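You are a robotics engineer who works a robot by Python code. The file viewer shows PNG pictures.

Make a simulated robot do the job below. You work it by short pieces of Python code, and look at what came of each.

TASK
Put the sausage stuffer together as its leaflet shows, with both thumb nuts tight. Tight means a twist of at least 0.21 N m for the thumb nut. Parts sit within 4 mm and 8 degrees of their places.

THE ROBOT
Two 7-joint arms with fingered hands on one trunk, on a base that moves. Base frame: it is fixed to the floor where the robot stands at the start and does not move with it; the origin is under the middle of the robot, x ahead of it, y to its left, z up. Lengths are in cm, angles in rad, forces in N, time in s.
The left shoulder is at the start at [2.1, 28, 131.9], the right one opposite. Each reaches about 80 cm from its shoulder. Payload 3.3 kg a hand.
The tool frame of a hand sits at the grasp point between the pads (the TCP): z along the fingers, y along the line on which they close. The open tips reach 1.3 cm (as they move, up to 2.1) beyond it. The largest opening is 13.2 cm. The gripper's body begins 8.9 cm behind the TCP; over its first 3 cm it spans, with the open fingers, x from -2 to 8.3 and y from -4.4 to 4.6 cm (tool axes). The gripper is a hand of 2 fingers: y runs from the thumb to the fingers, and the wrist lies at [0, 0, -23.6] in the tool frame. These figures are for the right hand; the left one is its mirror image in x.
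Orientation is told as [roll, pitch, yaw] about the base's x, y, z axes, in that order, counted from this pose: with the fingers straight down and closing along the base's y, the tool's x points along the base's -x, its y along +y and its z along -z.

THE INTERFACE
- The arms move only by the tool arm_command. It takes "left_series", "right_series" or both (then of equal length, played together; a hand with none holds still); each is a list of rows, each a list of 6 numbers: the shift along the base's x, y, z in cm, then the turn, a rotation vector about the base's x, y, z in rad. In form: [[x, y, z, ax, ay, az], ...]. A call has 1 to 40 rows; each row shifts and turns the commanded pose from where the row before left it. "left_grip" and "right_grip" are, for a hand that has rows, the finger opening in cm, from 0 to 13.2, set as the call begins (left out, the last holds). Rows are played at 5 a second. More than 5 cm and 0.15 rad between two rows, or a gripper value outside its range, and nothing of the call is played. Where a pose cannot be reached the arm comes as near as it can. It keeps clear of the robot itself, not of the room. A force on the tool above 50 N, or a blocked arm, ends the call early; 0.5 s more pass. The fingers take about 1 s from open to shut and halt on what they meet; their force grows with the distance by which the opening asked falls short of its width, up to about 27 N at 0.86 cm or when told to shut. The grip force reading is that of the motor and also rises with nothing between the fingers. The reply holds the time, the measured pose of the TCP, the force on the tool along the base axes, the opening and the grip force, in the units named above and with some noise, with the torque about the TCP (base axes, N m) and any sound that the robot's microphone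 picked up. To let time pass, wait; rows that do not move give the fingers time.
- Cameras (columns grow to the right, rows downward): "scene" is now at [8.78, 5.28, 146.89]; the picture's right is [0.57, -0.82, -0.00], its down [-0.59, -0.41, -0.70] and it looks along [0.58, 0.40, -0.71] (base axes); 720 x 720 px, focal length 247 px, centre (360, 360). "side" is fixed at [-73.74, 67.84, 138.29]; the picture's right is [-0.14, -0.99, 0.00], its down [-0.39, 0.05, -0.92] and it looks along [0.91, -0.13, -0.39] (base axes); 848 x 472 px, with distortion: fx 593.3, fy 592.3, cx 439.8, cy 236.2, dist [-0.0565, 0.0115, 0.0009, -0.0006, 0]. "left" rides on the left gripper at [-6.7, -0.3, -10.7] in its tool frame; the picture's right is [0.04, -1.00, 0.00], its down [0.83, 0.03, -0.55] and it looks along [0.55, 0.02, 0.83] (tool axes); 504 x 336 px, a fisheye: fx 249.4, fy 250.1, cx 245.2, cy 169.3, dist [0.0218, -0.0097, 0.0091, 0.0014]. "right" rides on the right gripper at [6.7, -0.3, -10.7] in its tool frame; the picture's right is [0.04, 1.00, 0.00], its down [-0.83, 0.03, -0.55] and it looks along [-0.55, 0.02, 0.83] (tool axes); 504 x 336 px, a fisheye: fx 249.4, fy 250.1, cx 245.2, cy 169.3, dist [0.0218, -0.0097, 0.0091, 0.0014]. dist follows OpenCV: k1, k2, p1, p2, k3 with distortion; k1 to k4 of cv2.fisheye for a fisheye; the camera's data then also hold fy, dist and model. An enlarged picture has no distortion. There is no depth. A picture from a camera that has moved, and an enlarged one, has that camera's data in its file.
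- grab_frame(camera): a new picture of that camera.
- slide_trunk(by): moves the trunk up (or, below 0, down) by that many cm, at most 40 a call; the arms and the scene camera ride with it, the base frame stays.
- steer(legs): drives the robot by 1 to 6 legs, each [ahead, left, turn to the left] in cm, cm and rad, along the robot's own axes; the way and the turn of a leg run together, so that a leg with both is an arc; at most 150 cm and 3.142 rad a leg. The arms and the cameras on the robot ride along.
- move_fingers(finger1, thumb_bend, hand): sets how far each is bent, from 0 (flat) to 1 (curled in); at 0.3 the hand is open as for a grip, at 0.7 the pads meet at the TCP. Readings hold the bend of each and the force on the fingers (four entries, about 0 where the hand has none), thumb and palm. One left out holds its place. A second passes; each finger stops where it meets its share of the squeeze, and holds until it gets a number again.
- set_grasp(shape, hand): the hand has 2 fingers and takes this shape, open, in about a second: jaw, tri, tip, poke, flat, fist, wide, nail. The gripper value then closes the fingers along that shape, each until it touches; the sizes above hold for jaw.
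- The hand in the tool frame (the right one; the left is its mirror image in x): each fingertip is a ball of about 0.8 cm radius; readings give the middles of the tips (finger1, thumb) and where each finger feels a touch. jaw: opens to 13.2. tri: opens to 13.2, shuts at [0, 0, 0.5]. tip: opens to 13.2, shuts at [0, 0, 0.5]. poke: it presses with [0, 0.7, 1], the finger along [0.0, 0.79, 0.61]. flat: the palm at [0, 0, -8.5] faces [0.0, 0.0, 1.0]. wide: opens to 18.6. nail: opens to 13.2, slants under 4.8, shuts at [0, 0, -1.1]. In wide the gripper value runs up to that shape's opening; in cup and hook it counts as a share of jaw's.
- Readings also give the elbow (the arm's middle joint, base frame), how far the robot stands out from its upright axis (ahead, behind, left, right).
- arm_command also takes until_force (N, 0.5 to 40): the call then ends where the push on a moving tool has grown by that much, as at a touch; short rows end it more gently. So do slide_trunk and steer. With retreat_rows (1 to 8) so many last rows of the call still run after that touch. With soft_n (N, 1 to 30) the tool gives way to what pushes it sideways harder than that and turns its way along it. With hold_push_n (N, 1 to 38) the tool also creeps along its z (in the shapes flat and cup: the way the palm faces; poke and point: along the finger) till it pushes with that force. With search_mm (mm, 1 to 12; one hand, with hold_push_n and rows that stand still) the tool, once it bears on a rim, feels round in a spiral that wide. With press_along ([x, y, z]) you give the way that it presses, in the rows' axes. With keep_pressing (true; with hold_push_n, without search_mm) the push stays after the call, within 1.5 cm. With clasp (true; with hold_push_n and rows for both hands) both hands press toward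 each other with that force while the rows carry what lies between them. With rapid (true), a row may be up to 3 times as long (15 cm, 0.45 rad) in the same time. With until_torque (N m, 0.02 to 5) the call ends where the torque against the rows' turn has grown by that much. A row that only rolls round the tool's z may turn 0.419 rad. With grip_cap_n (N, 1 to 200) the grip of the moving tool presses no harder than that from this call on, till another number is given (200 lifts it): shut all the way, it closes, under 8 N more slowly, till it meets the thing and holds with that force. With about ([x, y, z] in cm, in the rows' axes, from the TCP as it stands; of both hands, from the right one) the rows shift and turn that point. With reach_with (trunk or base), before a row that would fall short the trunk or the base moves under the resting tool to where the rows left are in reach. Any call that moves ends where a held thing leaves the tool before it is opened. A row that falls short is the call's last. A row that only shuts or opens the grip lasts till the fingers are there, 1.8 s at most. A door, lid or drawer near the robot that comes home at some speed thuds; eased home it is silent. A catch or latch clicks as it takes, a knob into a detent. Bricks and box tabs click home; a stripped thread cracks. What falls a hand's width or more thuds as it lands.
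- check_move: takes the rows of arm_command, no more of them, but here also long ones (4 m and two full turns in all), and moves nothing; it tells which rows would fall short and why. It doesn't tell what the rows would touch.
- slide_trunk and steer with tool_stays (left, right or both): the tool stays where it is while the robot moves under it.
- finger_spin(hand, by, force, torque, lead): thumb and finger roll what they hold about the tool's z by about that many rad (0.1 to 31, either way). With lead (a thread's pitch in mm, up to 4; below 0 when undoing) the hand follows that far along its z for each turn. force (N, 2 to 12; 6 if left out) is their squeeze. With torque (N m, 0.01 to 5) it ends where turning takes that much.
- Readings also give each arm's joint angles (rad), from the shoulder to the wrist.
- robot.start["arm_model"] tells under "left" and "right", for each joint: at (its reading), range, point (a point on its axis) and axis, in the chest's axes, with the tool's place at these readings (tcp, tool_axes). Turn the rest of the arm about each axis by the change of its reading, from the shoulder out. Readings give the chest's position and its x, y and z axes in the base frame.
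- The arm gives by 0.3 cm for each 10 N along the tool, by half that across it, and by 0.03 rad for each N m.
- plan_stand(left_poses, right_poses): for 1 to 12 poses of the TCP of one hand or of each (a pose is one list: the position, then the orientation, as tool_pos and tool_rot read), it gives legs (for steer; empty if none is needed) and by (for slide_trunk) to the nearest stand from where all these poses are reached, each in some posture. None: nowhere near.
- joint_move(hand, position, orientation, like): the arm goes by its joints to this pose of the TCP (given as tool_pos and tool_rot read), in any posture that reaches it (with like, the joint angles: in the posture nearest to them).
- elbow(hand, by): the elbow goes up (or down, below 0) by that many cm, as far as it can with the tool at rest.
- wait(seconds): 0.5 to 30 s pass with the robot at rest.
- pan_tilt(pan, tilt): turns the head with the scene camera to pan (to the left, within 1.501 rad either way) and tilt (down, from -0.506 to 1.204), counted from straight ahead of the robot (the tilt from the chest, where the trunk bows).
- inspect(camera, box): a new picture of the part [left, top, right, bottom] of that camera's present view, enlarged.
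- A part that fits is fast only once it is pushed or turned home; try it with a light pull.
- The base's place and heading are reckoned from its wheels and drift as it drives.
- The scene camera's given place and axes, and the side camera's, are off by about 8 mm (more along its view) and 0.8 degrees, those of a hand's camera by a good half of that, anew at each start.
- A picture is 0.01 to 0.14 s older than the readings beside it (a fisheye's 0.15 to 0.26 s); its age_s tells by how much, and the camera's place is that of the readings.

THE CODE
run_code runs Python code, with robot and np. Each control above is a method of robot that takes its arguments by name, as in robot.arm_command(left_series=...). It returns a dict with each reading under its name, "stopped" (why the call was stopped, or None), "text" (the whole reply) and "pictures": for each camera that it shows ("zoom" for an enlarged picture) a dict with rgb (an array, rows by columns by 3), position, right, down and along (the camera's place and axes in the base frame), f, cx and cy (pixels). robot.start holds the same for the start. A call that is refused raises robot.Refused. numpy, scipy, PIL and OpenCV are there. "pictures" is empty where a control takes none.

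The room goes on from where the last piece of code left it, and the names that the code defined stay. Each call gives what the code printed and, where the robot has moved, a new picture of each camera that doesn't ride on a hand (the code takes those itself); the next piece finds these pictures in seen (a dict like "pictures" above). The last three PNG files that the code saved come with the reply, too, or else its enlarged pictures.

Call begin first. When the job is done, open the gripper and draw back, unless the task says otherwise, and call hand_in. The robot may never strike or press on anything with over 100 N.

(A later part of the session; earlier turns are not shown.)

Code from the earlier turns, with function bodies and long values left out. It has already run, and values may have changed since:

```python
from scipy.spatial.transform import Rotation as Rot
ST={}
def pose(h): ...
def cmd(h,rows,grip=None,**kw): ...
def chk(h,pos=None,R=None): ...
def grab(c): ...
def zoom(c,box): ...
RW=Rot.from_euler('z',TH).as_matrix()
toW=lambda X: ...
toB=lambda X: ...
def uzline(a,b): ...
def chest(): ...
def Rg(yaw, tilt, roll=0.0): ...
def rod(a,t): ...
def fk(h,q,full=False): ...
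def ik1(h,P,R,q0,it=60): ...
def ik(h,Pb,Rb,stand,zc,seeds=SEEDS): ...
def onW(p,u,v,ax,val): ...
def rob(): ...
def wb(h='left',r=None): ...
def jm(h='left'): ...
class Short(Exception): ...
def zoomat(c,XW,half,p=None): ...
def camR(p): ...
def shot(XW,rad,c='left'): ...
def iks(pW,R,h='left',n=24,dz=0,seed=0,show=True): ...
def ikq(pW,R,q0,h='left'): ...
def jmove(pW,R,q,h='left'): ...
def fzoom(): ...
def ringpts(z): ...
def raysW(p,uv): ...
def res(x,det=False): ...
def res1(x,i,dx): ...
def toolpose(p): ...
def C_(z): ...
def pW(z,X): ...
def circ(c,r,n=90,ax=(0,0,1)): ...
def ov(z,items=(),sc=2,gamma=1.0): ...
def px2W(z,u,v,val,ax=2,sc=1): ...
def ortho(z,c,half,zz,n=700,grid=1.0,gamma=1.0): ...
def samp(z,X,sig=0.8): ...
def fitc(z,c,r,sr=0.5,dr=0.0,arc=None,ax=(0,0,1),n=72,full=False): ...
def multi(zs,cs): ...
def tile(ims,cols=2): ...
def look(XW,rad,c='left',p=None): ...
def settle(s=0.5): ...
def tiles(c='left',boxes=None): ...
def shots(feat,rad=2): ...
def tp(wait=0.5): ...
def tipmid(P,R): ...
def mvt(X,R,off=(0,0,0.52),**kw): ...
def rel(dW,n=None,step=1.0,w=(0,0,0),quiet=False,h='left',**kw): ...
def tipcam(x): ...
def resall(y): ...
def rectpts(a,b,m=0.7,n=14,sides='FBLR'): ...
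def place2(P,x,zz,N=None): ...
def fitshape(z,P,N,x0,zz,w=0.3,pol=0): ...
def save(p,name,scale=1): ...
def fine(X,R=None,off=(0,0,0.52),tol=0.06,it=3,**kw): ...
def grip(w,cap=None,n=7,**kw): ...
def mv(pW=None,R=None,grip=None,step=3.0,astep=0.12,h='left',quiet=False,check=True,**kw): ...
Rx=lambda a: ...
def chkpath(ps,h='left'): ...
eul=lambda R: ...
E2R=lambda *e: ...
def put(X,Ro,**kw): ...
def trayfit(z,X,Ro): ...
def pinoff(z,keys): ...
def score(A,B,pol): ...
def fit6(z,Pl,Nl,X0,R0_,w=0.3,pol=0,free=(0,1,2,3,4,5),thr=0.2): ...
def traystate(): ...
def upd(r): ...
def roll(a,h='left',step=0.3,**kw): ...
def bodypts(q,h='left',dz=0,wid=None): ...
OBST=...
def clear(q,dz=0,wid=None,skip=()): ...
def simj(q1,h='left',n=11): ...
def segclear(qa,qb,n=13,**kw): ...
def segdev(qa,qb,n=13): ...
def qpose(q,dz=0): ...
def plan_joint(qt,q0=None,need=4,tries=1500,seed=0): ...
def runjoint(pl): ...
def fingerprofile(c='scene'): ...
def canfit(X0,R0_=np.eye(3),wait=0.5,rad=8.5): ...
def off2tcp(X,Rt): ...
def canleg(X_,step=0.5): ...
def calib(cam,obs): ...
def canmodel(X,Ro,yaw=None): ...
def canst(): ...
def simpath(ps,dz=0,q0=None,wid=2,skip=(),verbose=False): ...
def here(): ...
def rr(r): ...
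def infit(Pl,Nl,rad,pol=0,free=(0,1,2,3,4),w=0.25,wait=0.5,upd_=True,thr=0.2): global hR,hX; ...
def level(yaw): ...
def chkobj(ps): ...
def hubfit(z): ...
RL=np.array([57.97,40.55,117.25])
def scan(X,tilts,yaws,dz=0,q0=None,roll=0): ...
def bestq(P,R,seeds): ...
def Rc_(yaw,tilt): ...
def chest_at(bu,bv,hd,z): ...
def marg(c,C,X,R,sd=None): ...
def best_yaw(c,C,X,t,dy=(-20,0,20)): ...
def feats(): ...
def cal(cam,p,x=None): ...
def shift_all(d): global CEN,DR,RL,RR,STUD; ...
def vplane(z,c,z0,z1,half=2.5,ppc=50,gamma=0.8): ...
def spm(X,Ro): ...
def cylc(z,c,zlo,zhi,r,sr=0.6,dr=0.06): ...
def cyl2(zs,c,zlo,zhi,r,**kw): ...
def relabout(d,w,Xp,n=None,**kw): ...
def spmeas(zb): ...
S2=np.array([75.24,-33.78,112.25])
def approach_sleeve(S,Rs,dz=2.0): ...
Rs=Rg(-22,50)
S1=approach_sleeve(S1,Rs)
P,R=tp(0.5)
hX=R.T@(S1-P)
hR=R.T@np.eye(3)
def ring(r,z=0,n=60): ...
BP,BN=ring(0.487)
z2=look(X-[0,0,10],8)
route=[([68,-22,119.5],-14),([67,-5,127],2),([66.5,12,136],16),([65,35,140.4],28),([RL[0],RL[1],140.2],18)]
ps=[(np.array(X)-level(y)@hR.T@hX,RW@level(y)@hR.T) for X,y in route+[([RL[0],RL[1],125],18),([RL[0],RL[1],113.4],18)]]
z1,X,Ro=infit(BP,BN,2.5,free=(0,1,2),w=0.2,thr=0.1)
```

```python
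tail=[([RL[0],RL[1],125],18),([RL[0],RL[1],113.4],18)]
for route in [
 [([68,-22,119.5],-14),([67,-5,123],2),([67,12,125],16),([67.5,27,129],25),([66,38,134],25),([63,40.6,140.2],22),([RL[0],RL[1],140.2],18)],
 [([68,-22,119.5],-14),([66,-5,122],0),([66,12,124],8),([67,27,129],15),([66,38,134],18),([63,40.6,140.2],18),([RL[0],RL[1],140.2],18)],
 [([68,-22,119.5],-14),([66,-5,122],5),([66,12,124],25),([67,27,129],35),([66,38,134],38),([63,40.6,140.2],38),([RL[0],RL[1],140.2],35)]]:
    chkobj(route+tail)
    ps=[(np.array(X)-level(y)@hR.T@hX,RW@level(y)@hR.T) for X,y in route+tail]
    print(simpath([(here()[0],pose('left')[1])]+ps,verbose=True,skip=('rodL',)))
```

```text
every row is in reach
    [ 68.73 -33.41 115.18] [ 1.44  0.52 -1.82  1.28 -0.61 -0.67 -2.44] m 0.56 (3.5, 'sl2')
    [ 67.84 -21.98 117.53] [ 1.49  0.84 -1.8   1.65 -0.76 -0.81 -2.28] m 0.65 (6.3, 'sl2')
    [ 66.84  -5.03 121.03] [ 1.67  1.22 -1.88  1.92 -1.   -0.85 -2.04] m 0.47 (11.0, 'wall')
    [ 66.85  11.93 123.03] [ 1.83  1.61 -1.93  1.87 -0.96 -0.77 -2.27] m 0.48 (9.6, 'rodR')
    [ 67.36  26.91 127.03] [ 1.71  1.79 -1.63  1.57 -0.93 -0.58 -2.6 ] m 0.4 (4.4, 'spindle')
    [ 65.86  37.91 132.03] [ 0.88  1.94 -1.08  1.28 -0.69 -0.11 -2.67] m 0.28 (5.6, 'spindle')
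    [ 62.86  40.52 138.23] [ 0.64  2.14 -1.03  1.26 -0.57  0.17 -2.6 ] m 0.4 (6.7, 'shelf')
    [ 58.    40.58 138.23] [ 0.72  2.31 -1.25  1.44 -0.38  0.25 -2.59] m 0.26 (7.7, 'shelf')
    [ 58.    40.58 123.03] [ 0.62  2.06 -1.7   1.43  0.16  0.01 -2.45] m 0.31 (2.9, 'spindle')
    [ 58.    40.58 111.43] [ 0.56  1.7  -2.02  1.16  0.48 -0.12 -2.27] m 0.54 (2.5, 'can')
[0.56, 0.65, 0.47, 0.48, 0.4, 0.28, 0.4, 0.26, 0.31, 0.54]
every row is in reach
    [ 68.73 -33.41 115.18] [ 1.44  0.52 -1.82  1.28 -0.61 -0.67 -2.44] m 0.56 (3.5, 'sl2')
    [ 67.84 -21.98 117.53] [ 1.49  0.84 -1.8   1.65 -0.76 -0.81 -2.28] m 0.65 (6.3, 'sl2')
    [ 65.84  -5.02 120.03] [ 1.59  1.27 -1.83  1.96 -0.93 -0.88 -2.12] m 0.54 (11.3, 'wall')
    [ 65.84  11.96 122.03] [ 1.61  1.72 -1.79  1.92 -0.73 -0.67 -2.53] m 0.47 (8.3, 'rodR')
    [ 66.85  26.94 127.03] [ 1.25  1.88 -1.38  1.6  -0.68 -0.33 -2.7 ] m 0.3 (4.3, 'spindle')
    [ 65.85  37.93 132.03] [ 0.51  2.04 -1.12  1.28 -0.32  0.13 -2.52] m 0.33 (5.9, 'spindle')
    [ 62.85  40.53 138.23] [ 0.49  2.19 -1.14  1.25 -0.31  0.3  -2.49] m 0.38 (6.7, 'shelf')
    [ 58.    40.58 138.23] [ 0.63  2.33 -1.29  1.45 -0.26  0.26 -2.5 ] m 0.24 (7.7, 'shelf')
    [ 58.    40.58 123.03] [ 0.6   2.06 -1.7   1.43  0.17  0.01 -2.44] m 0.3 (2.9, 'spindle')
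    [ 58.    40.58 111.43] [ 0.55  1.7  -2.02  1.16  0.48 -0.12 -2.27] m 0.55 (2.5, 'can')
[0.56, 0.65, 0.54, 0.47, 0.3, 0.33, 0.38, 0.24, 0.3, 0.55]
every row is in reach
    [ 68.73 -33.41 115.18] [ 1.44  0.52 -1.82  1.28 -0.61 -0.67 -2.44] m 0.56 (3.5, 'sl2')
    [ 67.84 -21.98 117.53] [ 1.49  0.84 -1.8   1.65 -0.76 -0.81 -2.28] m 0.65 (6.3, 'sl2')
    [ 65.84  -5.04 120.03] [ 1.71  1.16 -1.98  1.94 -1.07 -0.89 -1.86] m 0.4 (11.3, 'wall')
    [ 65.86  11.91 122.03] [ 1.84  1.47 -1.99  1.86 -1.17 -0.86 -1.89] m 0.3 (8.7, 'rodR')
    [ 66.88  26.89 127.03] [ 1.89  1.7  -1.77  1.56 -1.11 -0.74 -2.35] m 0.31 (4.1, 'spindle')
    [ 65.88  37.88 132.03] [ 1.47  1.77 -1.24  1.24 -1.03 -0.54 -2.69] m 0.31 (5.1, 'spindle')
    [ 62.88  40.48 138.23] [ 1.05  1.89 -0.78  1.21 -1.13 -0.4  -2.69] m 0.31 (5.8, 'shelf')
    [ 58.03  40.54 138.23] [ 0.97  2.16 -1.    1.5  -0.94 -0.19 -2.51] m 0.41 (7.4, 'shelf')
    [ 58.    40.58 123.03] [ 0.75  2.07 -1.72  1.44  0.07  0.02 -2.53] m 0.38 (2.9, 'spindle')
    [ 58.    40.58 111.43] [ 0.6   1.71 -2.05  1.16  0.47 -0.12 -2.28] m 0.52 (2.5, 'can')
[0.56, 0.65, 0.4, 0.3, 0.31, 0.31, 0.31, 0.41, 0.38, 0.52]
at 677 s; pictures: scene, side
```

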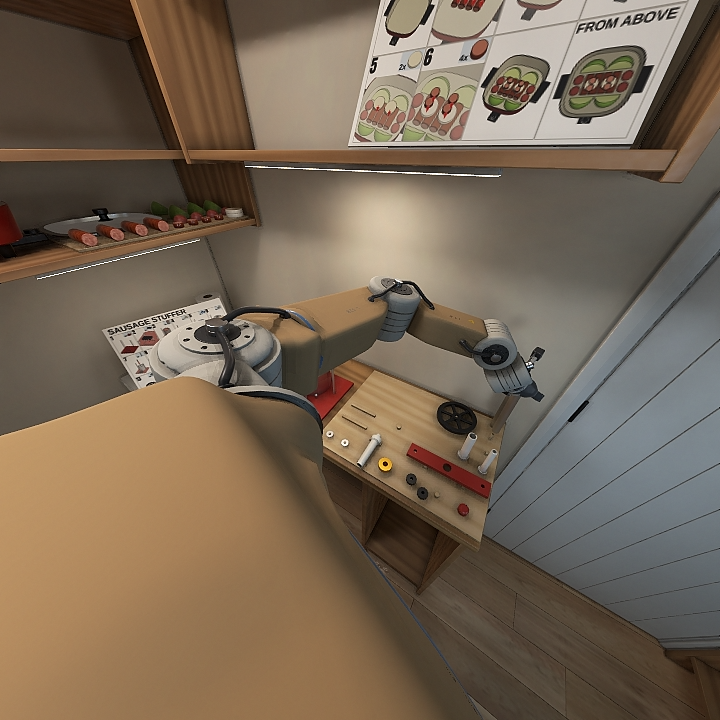

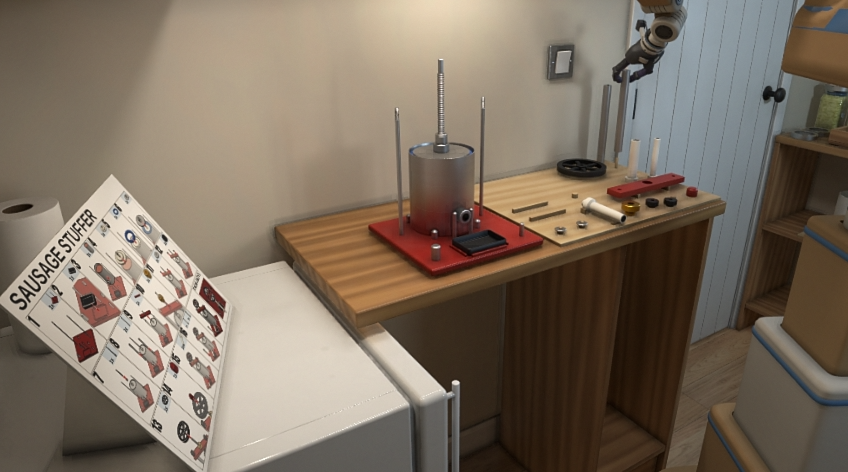

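```python
pc=grab('scene');pc['cam']='scene'
print(px2W(pc,255,225,80.5,ax=0),px2W(pc,187,160,57.7,ax=0),px2W(pc,243,165,80.5,ax=0), px2W(pc,0,283,57.7,ax=0), px2W(pc,200,240,62,ax=0))
route=[([68,-22,119.5],-14),([67,-5,123],2),([67,12,125.5],16),([68,27,130],25),([66,38,134.5],25),([63,40.6,140.2],22),([RL[0],RL[1],140.4],20)]
chkobj(route)
Lv={y:level(y) for X,y in route}
for X,y in route[:4]:
    put(X,Lv[y],step=1.1,astep=0.04);print('   ',ST.get('left_touch'))
jm()
z1,X,Ro=infit(BP,BN,2.5,free=(0,1,2),w=0.2,thr=0.1)
```

```text
[ 80.5   72.15 140.62] [ 57.7   64.57 161.13] [ 80.5   70.71 159.45] [  57.7  1150.31 -102.86] [ 62.    81.67 137.82]
every row is in reach
t 680.0 W [ 68.04 -21.93 117.4 ] roll,tilt,yaw [ -0.29  49.73 -13.35] F [ 0.5 -0.1 -0.7] M [ 0.02  0.01 -0.01] w 1.57 gf 17.8 stop: None
    [[0.02, 0.97, 0.53], [0.05, -0.98, 0.36]]
t 684.1 W [ 66.8   -4.96 121.28] roll,tilt,yaw [-0.23 49.9   2.12] F [-0.7  0.2 -1.6] M [ 0.02  0.   -0.01] w 1.57 gf 17.8 stop: None
    [[0.06, 0.97, 0.46], [0.06, -1.02, 0.38]]
t 687.8 W [ 66.77  11.64 123.31] roll,tilt,yaw [-0.8  49.56 16.39] F [-0.3 -0.7 -2.6] M [ 0.   -0.02 -0.01] w 1.53 gf 18.1 stop: None
    [[0.02, 1.07, 0.45], [0.09, -1.04, 0.37]]
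t 691.4 W [ 67.87  27.13 128.08] roll,tilt,yaw [-0.86 49.85 25.95] F [ 0.3  0.1 -2.4] M [-0.03 -0.02 -0.01] w 1.53 gf 18.2 stop: None
    [[-0.06, 1.05, 0.52], [0.02, -1.01, 0.29]]
q [ 1.44  1.78 -1.38  1.58 -0.94 -0.55 -2.54] margin [1.53 0.78 1.18 0.93 0.53 1.46 0.46] elbow [ 27.27  25.08 147.68] chest z 146.72
691.9 obj [ 68.02  27.13 129.81] [-0.27 -0.14 47.45] 60 / 60 in hand [-1.56 -0.03 -1.07] F [-0.5  0.3 -1.1] [[0.02, 1.02, 0.49], [0.02, -0.98, 0.45]]
at 692 s; pictures: scene, side, 1474_zoom.png
```

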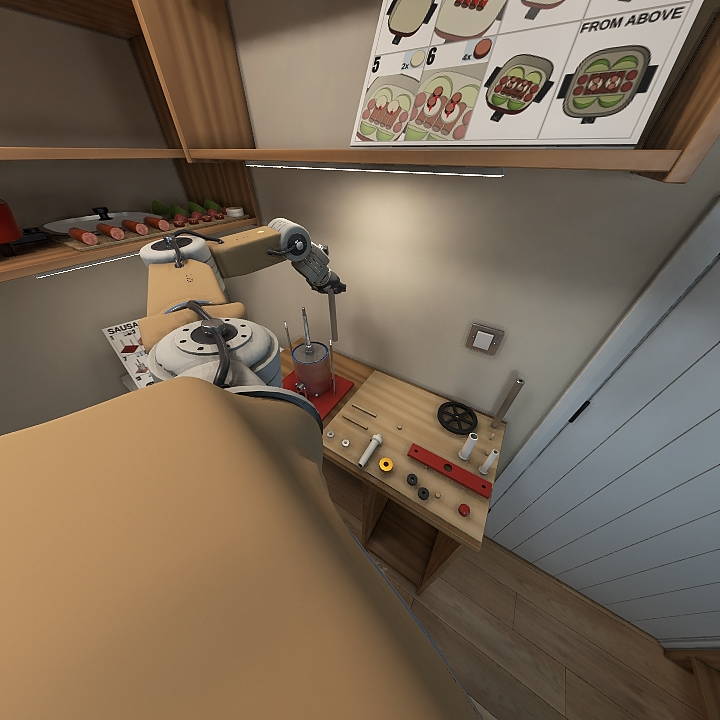

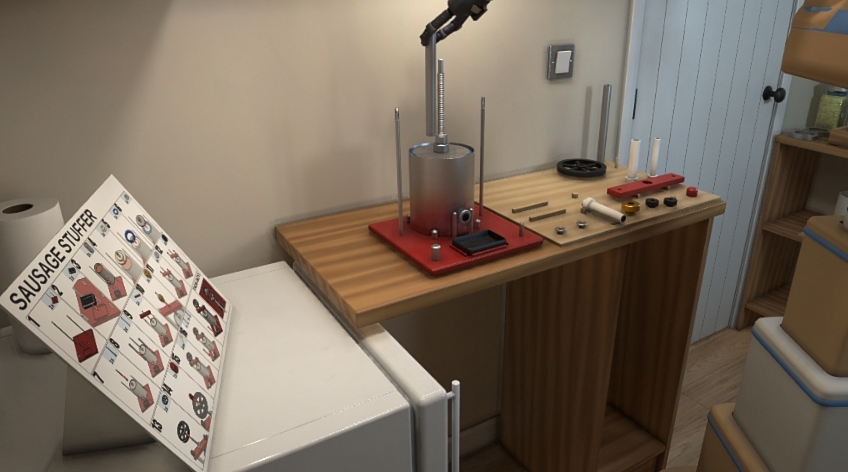

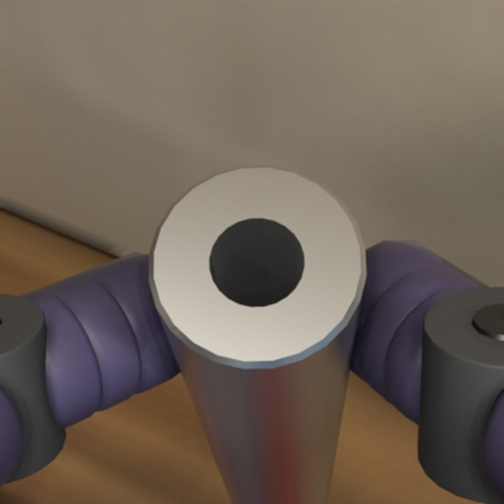

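```python
for X,y in route[4:]:
    put(X,Lv[y],step=1.0,astep=0.04);print('   ',ST.get('left_touch'))
jm();settle(0.8)
zP=look([69.1,-33.5,94],5,'side');zP2=look([69.1,-33.5,94],5,'scene')
def slmeas(Rd,zb,zrod=(112.5,114.3),top=128):
    zS=look([Rd[0],Rd[1],120],9.5,'side');zC=look([Rd[0],Rd[1],120],9.5,'scene')
    ro=cyl2([zS,zC],Rd,zrod[0],zrod[1],0.4,sr=0.3)
    b=cyl2([zS,zC],Rd,zb+0.3,zb+1.3,1.11,sr=0.9);t=cyl2([zS,zC],Rd,top-2,top-1,1.11,sr=0.9)
    lean=(t-b)/(top-2-zb-0.3);b=b-lean*0.8;print('lean deg',np.degrees(lean),'sleeve-rod',b-ro)
    return ro,b,lean,np.concatenate([vplane(z,Rd,111,129,ppc=60,half=2.5) for z in (zS,zC)],1)
ro,b,lean,im=slmeas(RL,118.8)
save(im,'b.png');save(np.concatenate([vplane(z,[69.1,-33.5],89,99,ppc=50,half=2.5) for z in (zP,zP2)],1),'a.png')
```

```text
t 695.2 W [ 65.73  37.92 132.63] roll,tilt,yaw [-0.8  49.56 25.73] F [-0.1 -0.1 -2.2] M [-0.   -0.03 -0.02] w 1.53 gf 18.1 stop: None
    [[-0.01, 1.03, 0.56], [-0.02, -1.05, 0.35]]
t 697.0 W [ 62.94  40.39 138.38] roll,tilt,yaw [-0.4  49.62 22.35] F [-0.2  0.5 -1.3] M [ 0.02  0.01 -0.02] w 1.53 gf 17.7 stop: None
    [[-0.01, 1.03, 0.45], [-0.02, -0.99, 0.53]]
t 698.4 W [ 57.88  40.54 138.47] roll,tilt,yaw [-0.17 49.68 20.05] F [ 0.1 -0.2 -0.9] M [ 0.04 -0.02  0.04] w 1.53 gf 18.2 stop: None
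    [[0.04, 0.98, 0.51], [0.01, -1.0, 0.49]]
q [ 1.1   2.2  -1.11  1.43 -0.83  0.04 -2.84] margin [1.87 0.36 1.46 1.09 0.64 1.97 0.16] elbow [ 16.93  26.64 155.61] chest z 147.53
   z 112.5 offs [-0.01 -0.02] r [0.4  0.39] -> [58.14 40.67]
   z 119.1 offs [-0.44  0.42] r [1.09 1.09] -> [58.81 40.79]
   z 126.0 offs [-0.23  0.33] r [1.09 1.09] -> [58.6  40.67]
lean deg [-1.8  -1.01] sleeve-rod [0.7  0.14]
at 699 s; pictures: scene, side, b.png, a.png
```

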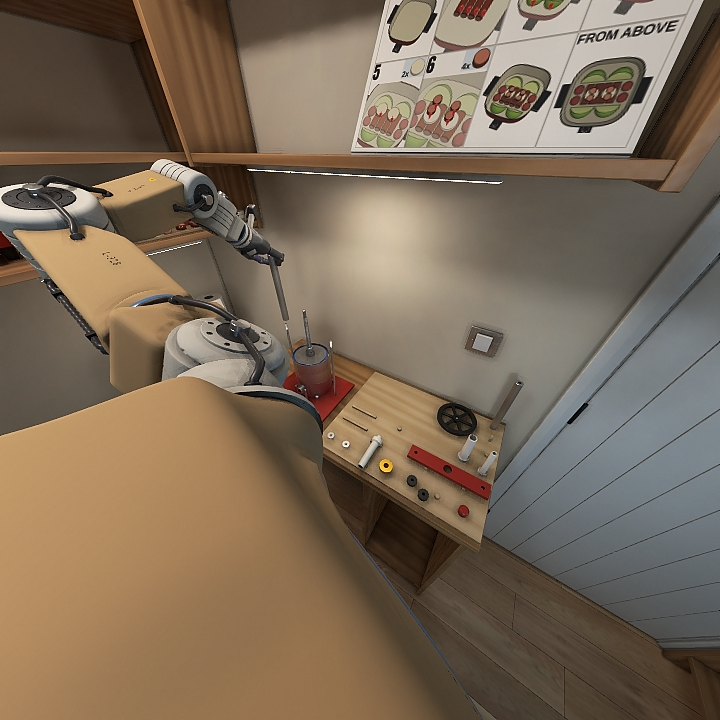

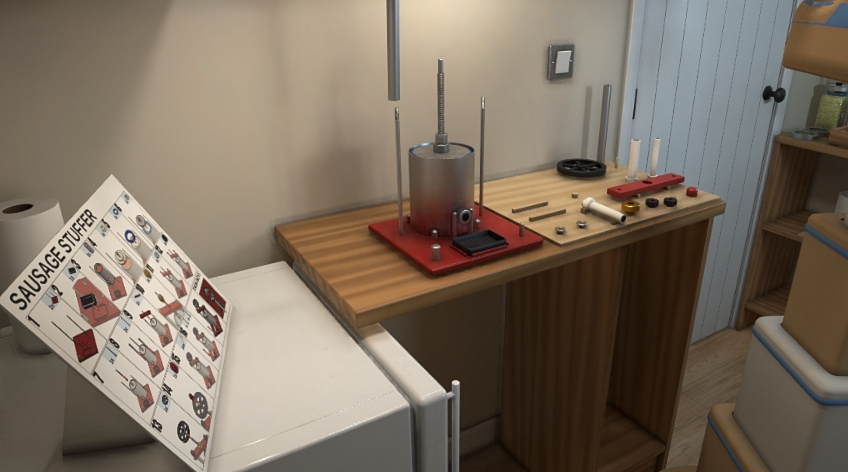

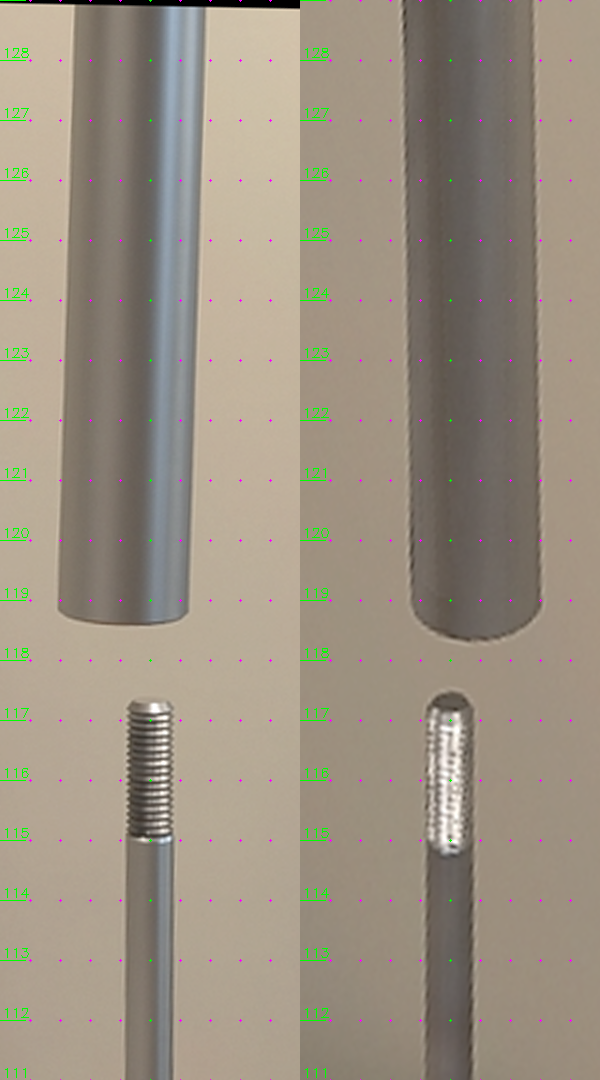

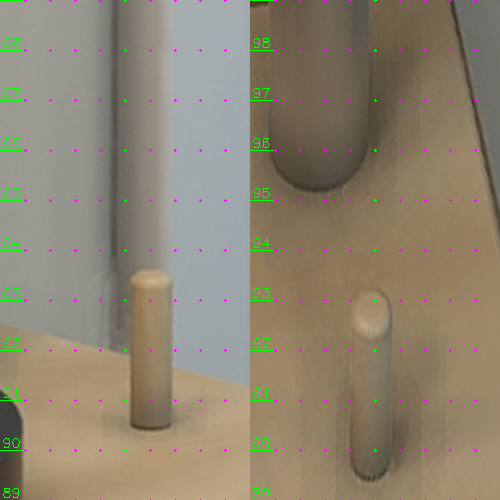

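```python
def slfix(ro,b,lean,zb,dz,yaw=0):
    wv=np.array([lean[1],-lean[0],0]);wv=(Rot.from_rotvec([0,0,np.radians(yaw)])*Rot.from_rotvec(wv)).as_rotvec()
    r=relabout(np.r_[ro-b,dz],wv,np.r_[b,zb],n=6,until_force=2.5);settle(0.7);return r
slfix(ro,b,lean,118.8,-0.5,yaw=5);jm()
ro,b,lean,im=slmeas(RL,118.3)
slfix(ro,b,lean,118.3,-0.5)
ro,b,lean,im=slmeas(RL,117.8)
save(im,'b.png')
```

```text
t 700.8 W [ 57.87  40.77 138.01] roll,tilt,yaw [-0.57 47.67 25.15] F [-0.9  0.2 -1.6] M [-0.   -0.01 -0.03] w 1.52 gf 18.4 stop: None
q [ 0.99  2.2  -1.08  1.44 -0.83  0.02 -2.71] margin [1.97 0.36 1.49 1.08 0.64 1.99 0.3 ] elbow [ 17.75  25.93 156.65] chest z 147.59
   z 112.5 offs [-0.01 -0.03] r [0.4  0.39] -> [58.13 40.67]
   z 118.6 offs [-0.19 -0.06] r [1.1  1.09] -> [58.22 40.83]
   z 126.0 offs [-0.14 -0.08] r [1.1  1.09] -> [58.17 40.8 ]
lean deg [-0.39 -0.23] sleeve-rod [0.1  0.16]
t 703.0 W [ 57.8   40.74 137.55] roll,tilt,yaw [-0.63 47.21 25.15] F [-0.5 -1.1 -2.3] M [-0.01  0.02 -0.03] w 1.52 gf 17.4 stop: None
   z 112.5 offs [-0.01 -0.03] r [0.4  0.39] -> [58.13 40.67]
   z 118.1 offs [-0.08 -0.05] r [1.1  1.09] -> [58.16 40.74]
   z 126.0 offs [-0.05 -0.07] r [1.1  1.09] -> [58.12 40.72]
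lean deg [-0.27 -0.1 ] sleeve-rod [0.03 0.07]
at 704 s; pictures: scene, side, b.png
```

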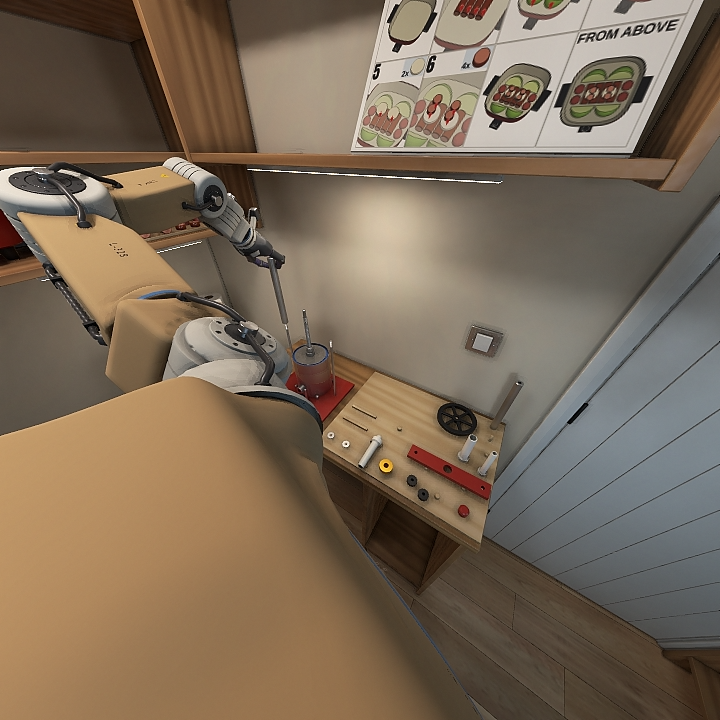

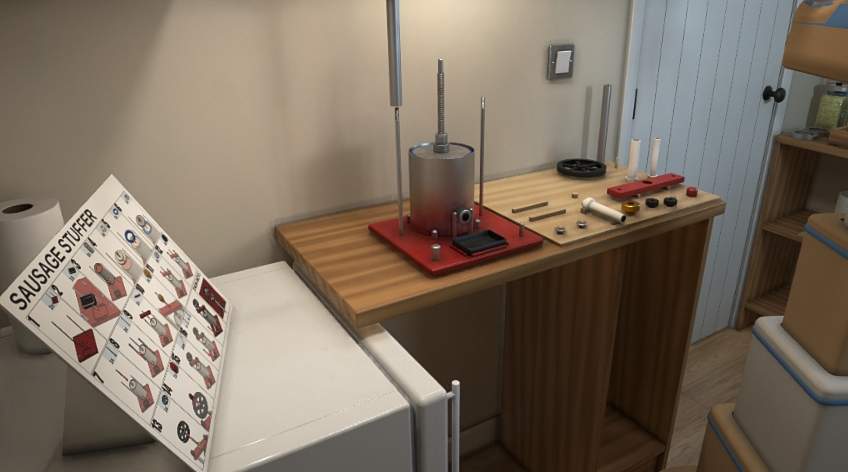

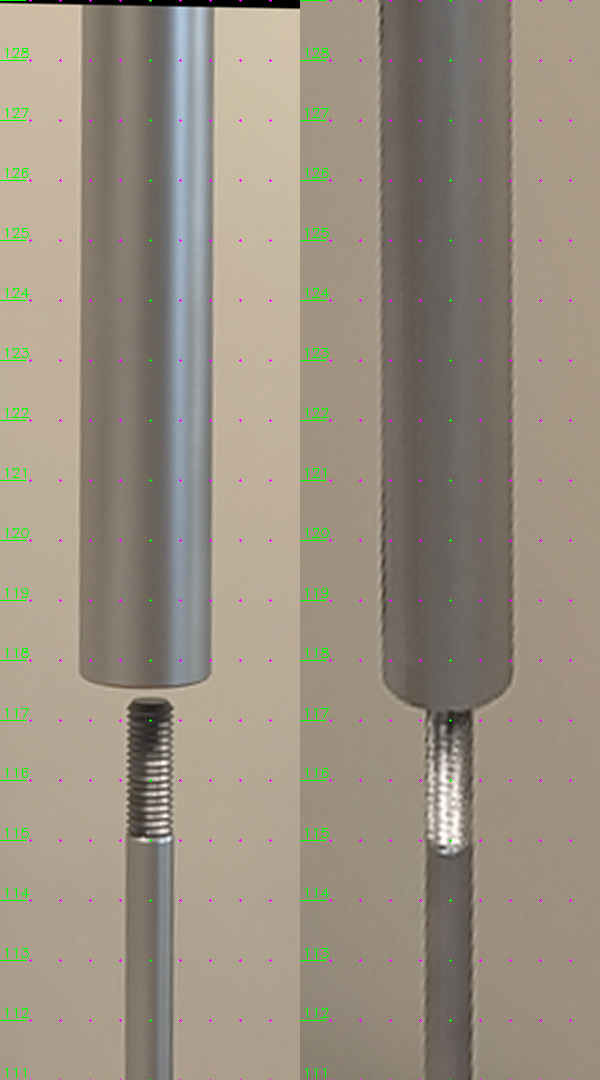

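```python
z00=here()[0][2]
r=rel([-0.03,-0.06,-1.2],step=0.12,until_force=2.5);rr(r)
if not r['stopped']: r=rel([0,0,-2.0],step=0.25,until_force=2.5);rr(r)
settle(0.6);print('went',z00-here()[0][2],ST['left_mean force'],ST.get('left_touch'))
ro,b,lean,im=slmeas(RL,115,zrod=(111.5,113))
save(im,'b.png')
```

```text
t 706.2 W [ 57.83  40.59 136.28] roll,tilt,yaw [-0.46 47.27 25.32] F [-0.1 -0.6 -0.6] M [ 0.01 -0.03  0.03] w 1.52 gf 18.1 stop: None
t 708.2 W [ 57.73  40.78 134.41] roll,tilt,yaw [-0.69 47.15 25.27] F [-0.6 -0.2 -0.4] M [-0.04 -0.01 -0.05] w 1.52 gf 18.1 stop: None
went 3.1299999999999955 [0.25, -0.11, -1.73] [[0.03, 1.0, 0.53], [0.04, -1.06, 0.34]]
   z 111.5 offs [-0.02 -0.03] r [0.4  0.39] -> [58.14 40.68]
   z 115.3 offs [-0.03 -0.07] r [1.1  1.09] -> [58.11 40.71]
   z 126.0 offs [ 0.01 -0.1 ] r [1.1  1.09] -> [58.05 40.69]
lean deg [-0.28 -0.09] sleeve-rod [-0.03  0.03]
at 709 s; pictures: scene, side, b.png
```

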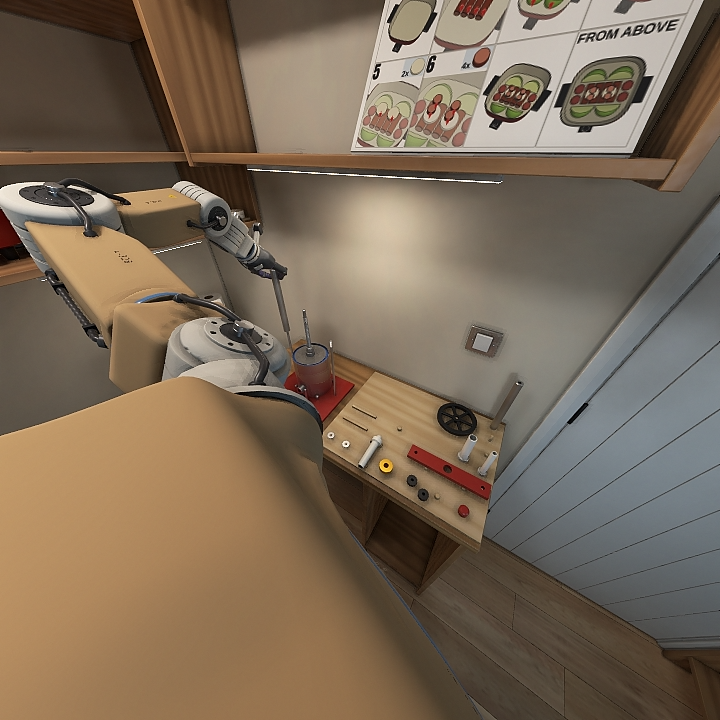

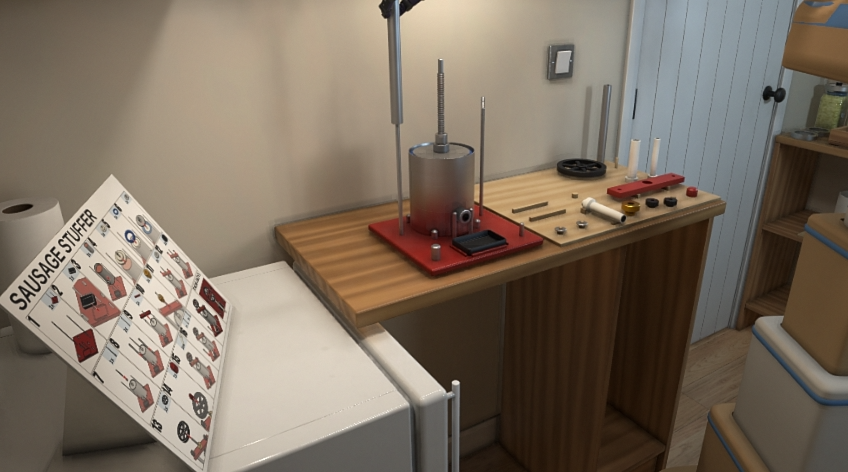

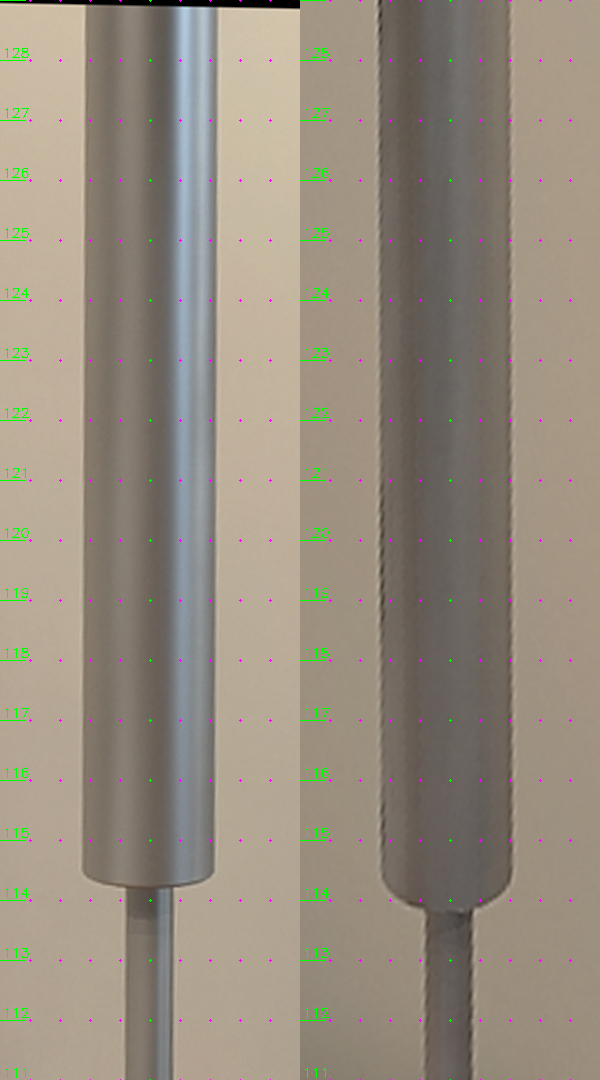

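```python
def slide_down(total,yaw=0,seg=4.5):
    done=0;k=0
    while done<total-0.01:
        d=min(seg,total-done);P,R=here();F=toW(ST['left_mean force'])
        cor=np.clip(F[:2]*0.03,-0.1,0.1)*(np.linalg.norm(F[:2])>0.8)
        r=relabout(np.r_[cor,-d],np.array([0,0,np.radians(yaw if k==0 else 0)]),P+R@hX,n=int(np.ceil(d/0.4)),until_force=3.5);rr(r);k+=1
        settle(0.5);print('    F',toW(ST['left_mean force']),ST.get('left_touch'))
        if r['stopped']: return r
        done+=d
    return r
r=slide_down(21.5,yaw=-7);jm()
zS=look([58.1,40.6,100],12,'side')
```

```text
t 711.6 W [ 57.88  40.59 129.82] roll,tilt,yaw [-1.03 46.93 18.68] F [-0.1  0.  -1.5] M [-0.01 -0.03  0.03] w 1.52 gf 17.6 stop: None
    F [-0.03 -0.47 -1.49] [[-0.05, 1.03, 0.48], [-0.03, -1.06, 0.42]]
t 714.9 W [ 57.77  40.67 125.54] roll,tilt,yaw [-0.86 46.93 18.68] F [-0.   1.2 -1. ] M [ 0.01 -0.02 -0.03] w 1.52 gf 18.1 stop: None
    F [ 0.03  0.27 -1.77] [[0.11, 1.08, 0.45], [0.03, -1.04, 0.35]]
t 718.2 W [ 57.9   40.72 120.89] roll,tilt,yaw [-0.97 46.93 18.68] F [ 0.1 -0.6 -0.7] M [-0.02  0.04 -0.01] w 1.54 gf 18.2 stop: None
    F [ 1.06 -0.43 -1.65] [[-0.06, 1.1, 0.51], [-0.03, -1.0, 0.43]]
t 721.5 W [ 57.89  40.64 116.52] roll,tilt,yaw [-1.03 46.98 18.62] F [ 0.8 -1.2 -1. ] M [ 0.03 -0.    0.01] w 1.54 gf 18.3 stop: None
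    F [ 1.83 -0.91 -1.61] [[0.03, 1.03, 0.49], [0.03, -1.03, 0.39]]
t 724.2 W [ 57.99  40.54 113.12] roll,tilt,yaw [-0.92 46.98 18.74] F [-0.  -0.3 -2. ] M [ 0.01  0.01 -0.01] w 1.5 gf 18.0 stop: None
    F [ 0.32  0.02 -1.83] [[0.02, 0.99, 0.52], [0.06, -1.03, 0.38]]
q [ 1.19  1.86 -2.22  1.24  0.14 -0.   -2.59] margin [1.77 0.7  0.35 1.21 1.33 2.   0.41] elbow [ 24.13  26.33 148.24] chest z 147.47
at 725 s; pictures: scene, side, 1524_zoom.png
```

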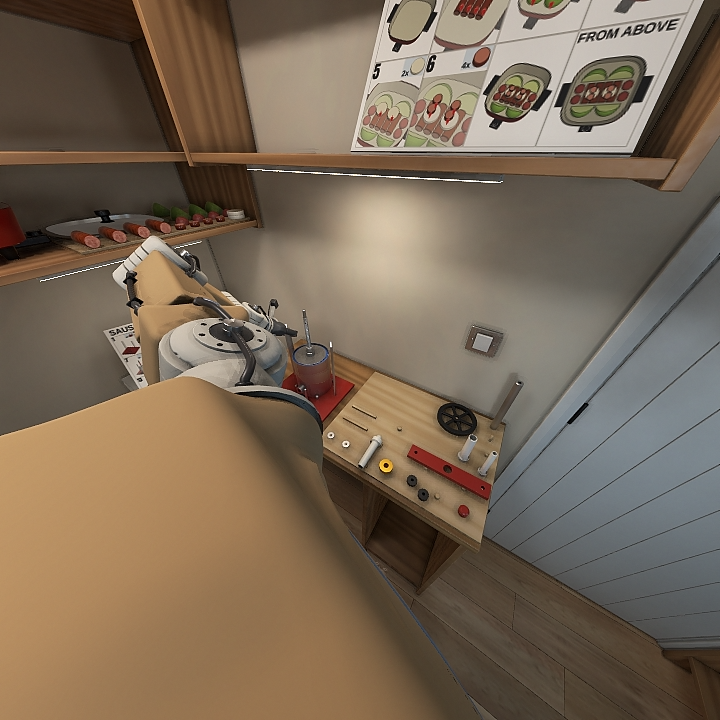

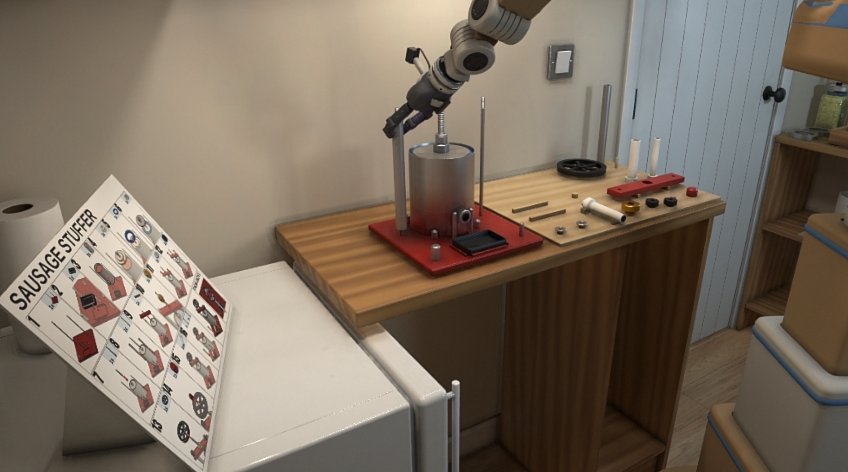

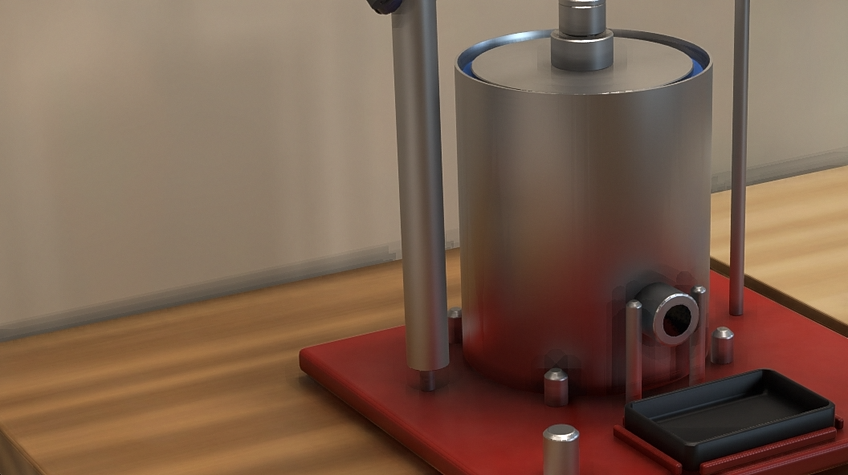

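```python
r=rel([0,0,-2.0],step=0.15,until_force=3.5);rr(r);settle(0.5);print(toW(ST['left_mean force']))
zS=look([58.1,40.6,93],3,'side')
if r['stopped']:
    grip(4.4)
    P,R=here();ap=R[:,2]
    rel(-ap*5+np.array([0,0,1.0]),step=1.0)
    mv([54,39.5,129],Rg(22,48),step=2)
    jm()
    zS2=look([58.1,40.6,104],14,'side')
```

```text
t 727.9 W [ 57.91  40.53 111.68] roll,tilt,yaw [-1.03 46.98 18.74] F [ 1.  -0.5  0.4] M [-0.   -0.03  0.  ] w 1.5 gf 17.7 stop: stopped in row 13 (left hand): the force on the tool changed by as much as was asked; the commanded pose now lies on the row's line, as far along as the tool got
[ 1.36 -0.82  1.07]
t 730.7 W [ 57.86  40.54 111.66] roll,tilt,yaw [-1.03 46.98 18.74] F [-1.2  0.1 -0.6] M [-0.02 -0.01 -0.02] w 4.41 gf 0.1 stop: None
  fingers [0.0, 0.1, 0.0, 0.0, 0.0, 0.0] [[-0.03, 3.0, 0.52], [0.02, -3.12, 0.5]]
t 732.3 W [ 55.11  38.1  115.97] roll,tilt,yaw [-0.92 46.98 18.74] F [ 0.1 -0.7  0.7] M [ 0.01 -0.03  0.01] w 4.41 gf 0.0 stop: None
t 734.2 W [ 54.07  39.55 128.97] roll,tilt,yaw [-0.06 48.19 21.6 ] F [-0.4 -0.1 -0.7] M [-0.01  0.    0.02] w 4.41 gf 0.0 stop: None
q [ 0.77  2.3  -1.57  1.69 -0.14 -0.03 -2.52] margin [1.92 0.27 0.99 0.82 1.33 1.97 0.48] elbow [ 16.96  25.08 160.18] chest z 147.67
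at 734 s; pictures: scene, side, 1529_zoom.png, 1535_zoom.png
```

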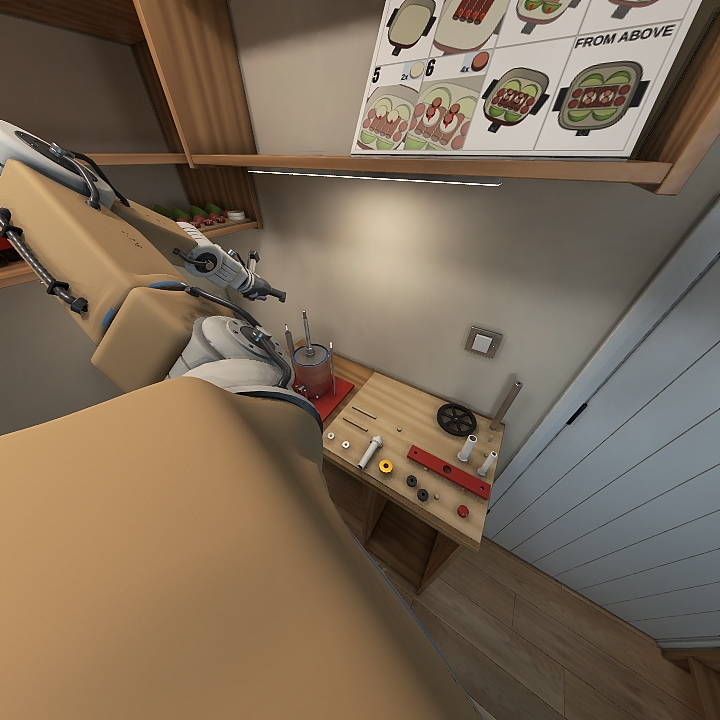

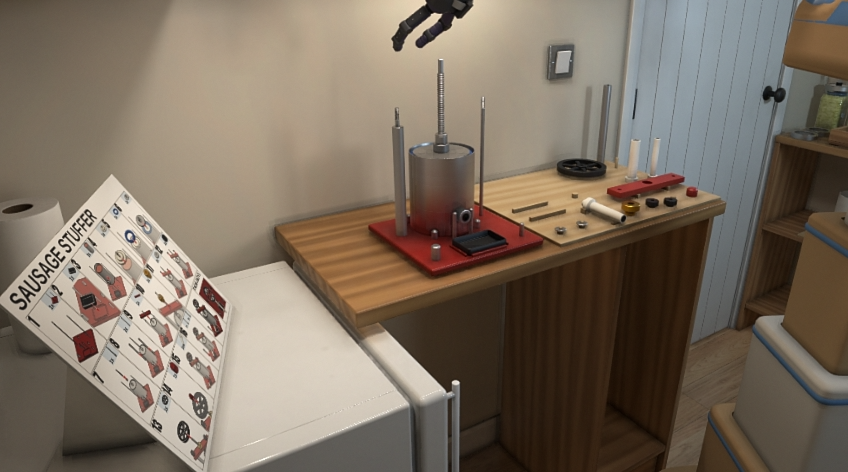

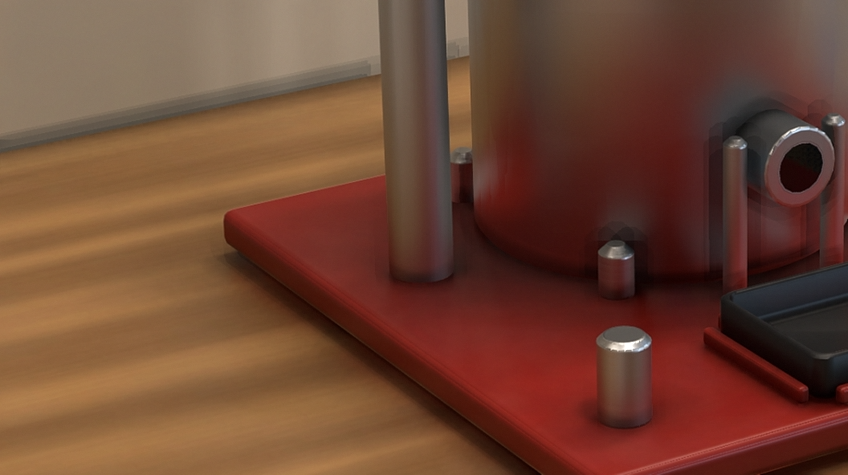

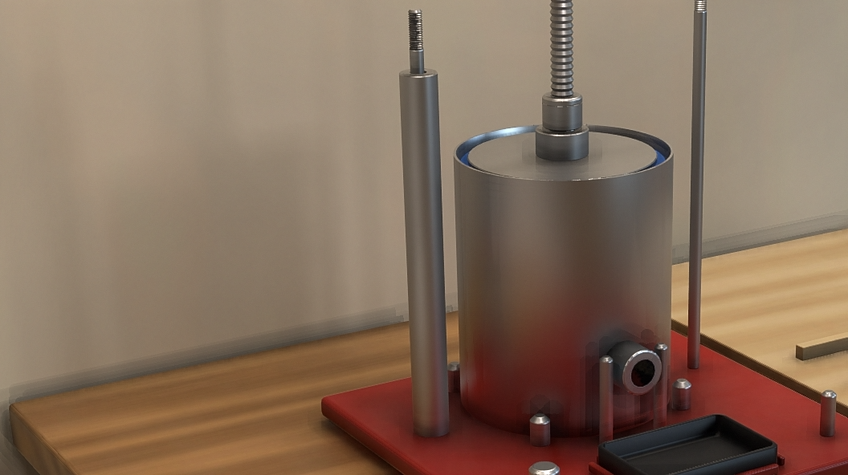

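```python
OBST['slL']=(tuple(RL[:2]),1.1,113.4)
mv([60,36,130],Rg(30,50),step=2);jm()
upd(robot.elbow(hand='left',by=-10));jm()
ps=[([65,24,129],Rg(24,50)),([65,8,122],Rg(12,50)),([65,-20,118],Rg(-14,50)),([68,-30.5,117],Rg(-20,50))]
chkpath(ps); print(simpath([(here()[0],pose('left')[1])]+ps,verbose=True,wid=4.4))
```

```text
t 735.5 W [ 60.    36.13 130.1 ] roll,tilt,yaw [ 0.17 49.9  29.97] F [ 1.  -0.5 -1.3] M [-0.    0.02  0.01] w 4.41 gf 0.0 stop: None
q [ 0.64  2.16 -1.24  1.71 -0.43 -0.27 -2.29] margin [1.8  0.4  1.32 0.8  1.03 1.73 0.71] elbow [ 21.62  24.44 159.45] chest z 147.61
q [ 1.44  2.07 -1.41  1.66 -0.87 -0.44 -2.63] margin [1.53 0.5  1.15 0.86 0.6  1.56 0.37] elbow [ 19.29  27.32 149.73] chest z 147.88
every row is in reach
    [ 59.95  35.99 130.1 ] [ 1.27  2.06 -1.37  1.66 -0.79 -0.4  -2.56] m 0.44 (4.5, 'spindle')
    [65, 24, 129] [ 1.13  1.83 -1.19  1.78 -0.93 -0.58 -2.35] m 0.53 (3.8, 'spindle')
    [65, 8, 122] [ 1.03  1.55 -1.22  1.98 -0.92 -0.86 -2.21] m 0.54 (7.4, 'spindle')
    [65, -20, 118] [ 1.2   0.94 -1.42  1.79 -0.85 -0.97 -2.4 ] m 0.47 (13.2, 'sl2')
    [68, -30.5, 117] [ 1.39  0.62 -1.7   1.4  -0.67 -0.77 -2.47] m 0.54 (6.3, 'sl2')
[0.44, 0.53, 0.54, 0.47, 0.54]
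at 737 s; pictures: scene, side
```

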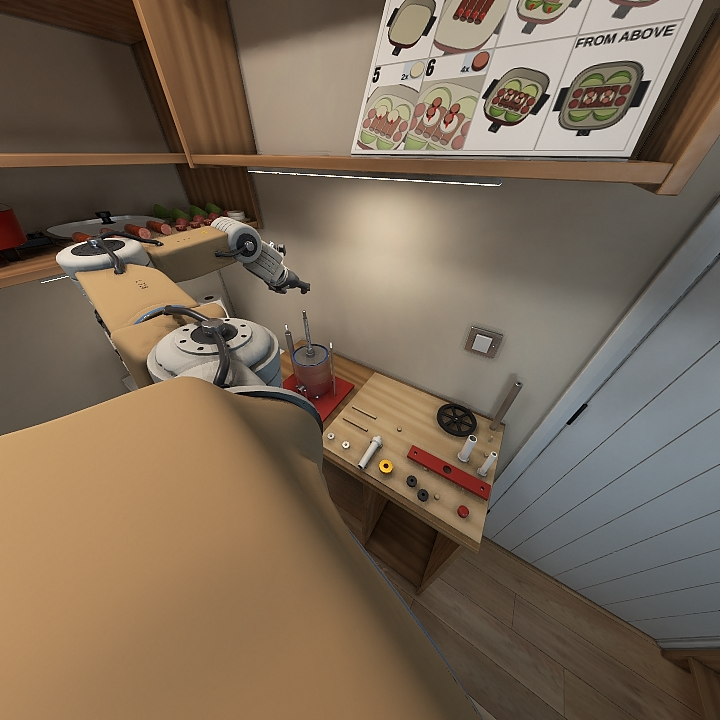

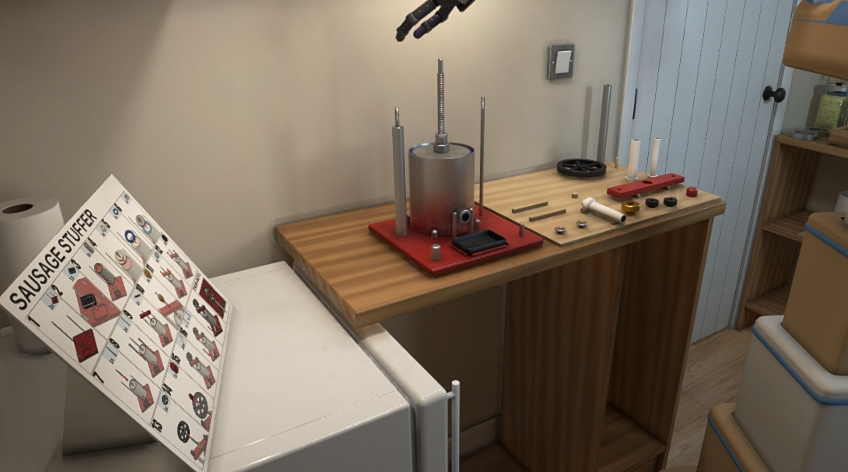

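```python
for p_ in ps: mv(*p_,step=2.5,grip=4.8)
jm()
S2=approach_sleeve(S2+[-0.12,0.2,0.05],Rg(-20,49));jm()
```

```text
t 738.6 W [ 64.9   24.04 129.08] roll,tilt,yaw [ 0.17 50.25 23.95] F [ 0.8  0.2 -0.2] M [ 0.01 -0.03  0.  ] w 4.78 gf 0.1 stop: None
t 741.3 W [ 65.36   7.86 121.73] roll,tilt,yaw [-0.23 49.79 12.26] F [-0.2 -0.   0. ] M [-0.01 -0.03  0.01] w 4.78 gf 0.0 stop: None
t 744.3 W [ 65.11 -20.1  118.4 ] roll,tilt,yaw [  0.06  49.79 -13.75] F [-0.6 -0.7 -0.4] M [-0.04  0.01  0.  ] w 4.78 gf 0.1 stop: None
t 746.5 W [ 67.95 -30.19 116.55] roll,tilt,yaw [ -0.17  50.42 -20.17] F [ 0.2  0.4 -0.4] M [ 0.    0.   -0.03] w 4.78 gf 0.0 stop: None
q [ 1.34  0.66 -1.62  1.46 -0.68 -0.82 -2.51] margin [1.63 1.06 0.95 1.05 0.79 1.18 0.49] elbow [ 43.23  -0.83 141.85] chest z 147.38
t 747.9 W [ 71.28 -32.47 113.77] roll,tilt,yaw [  0.17  48.7  -20.28] F [-0.5 -0.1 -0.1] M [-0.01  0.03  0.01] w 4.78 gf 0.0 stop: None
(array([ 75.06, -33.65, 112.3 ]), 0.487, 72)
t 751.7 W [ 74.67 -33.47 110.63] roll,tilt,yaw [  0.23  49.27 -19.82] F [ 0.6  0.4 -0.3] M [ 0.02  0.01 -0.02] w 4.78 gf 0.0 stop: None
(array([ 75.13, -33.62, 112.3 ]), 0.491, 72) d [ 0.05  0.02 -0.  ]
q [ 1.29  0.31 -1.79  0.69 -0.43 -0.42 -2.67] margin [1.68 0.71 0.77 0.65 1.04 1.59 0.34] elbow [ 41.39 -10.17 139.23] chest z 147.67
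at 752 s; pictures: scene, side, a.png
```

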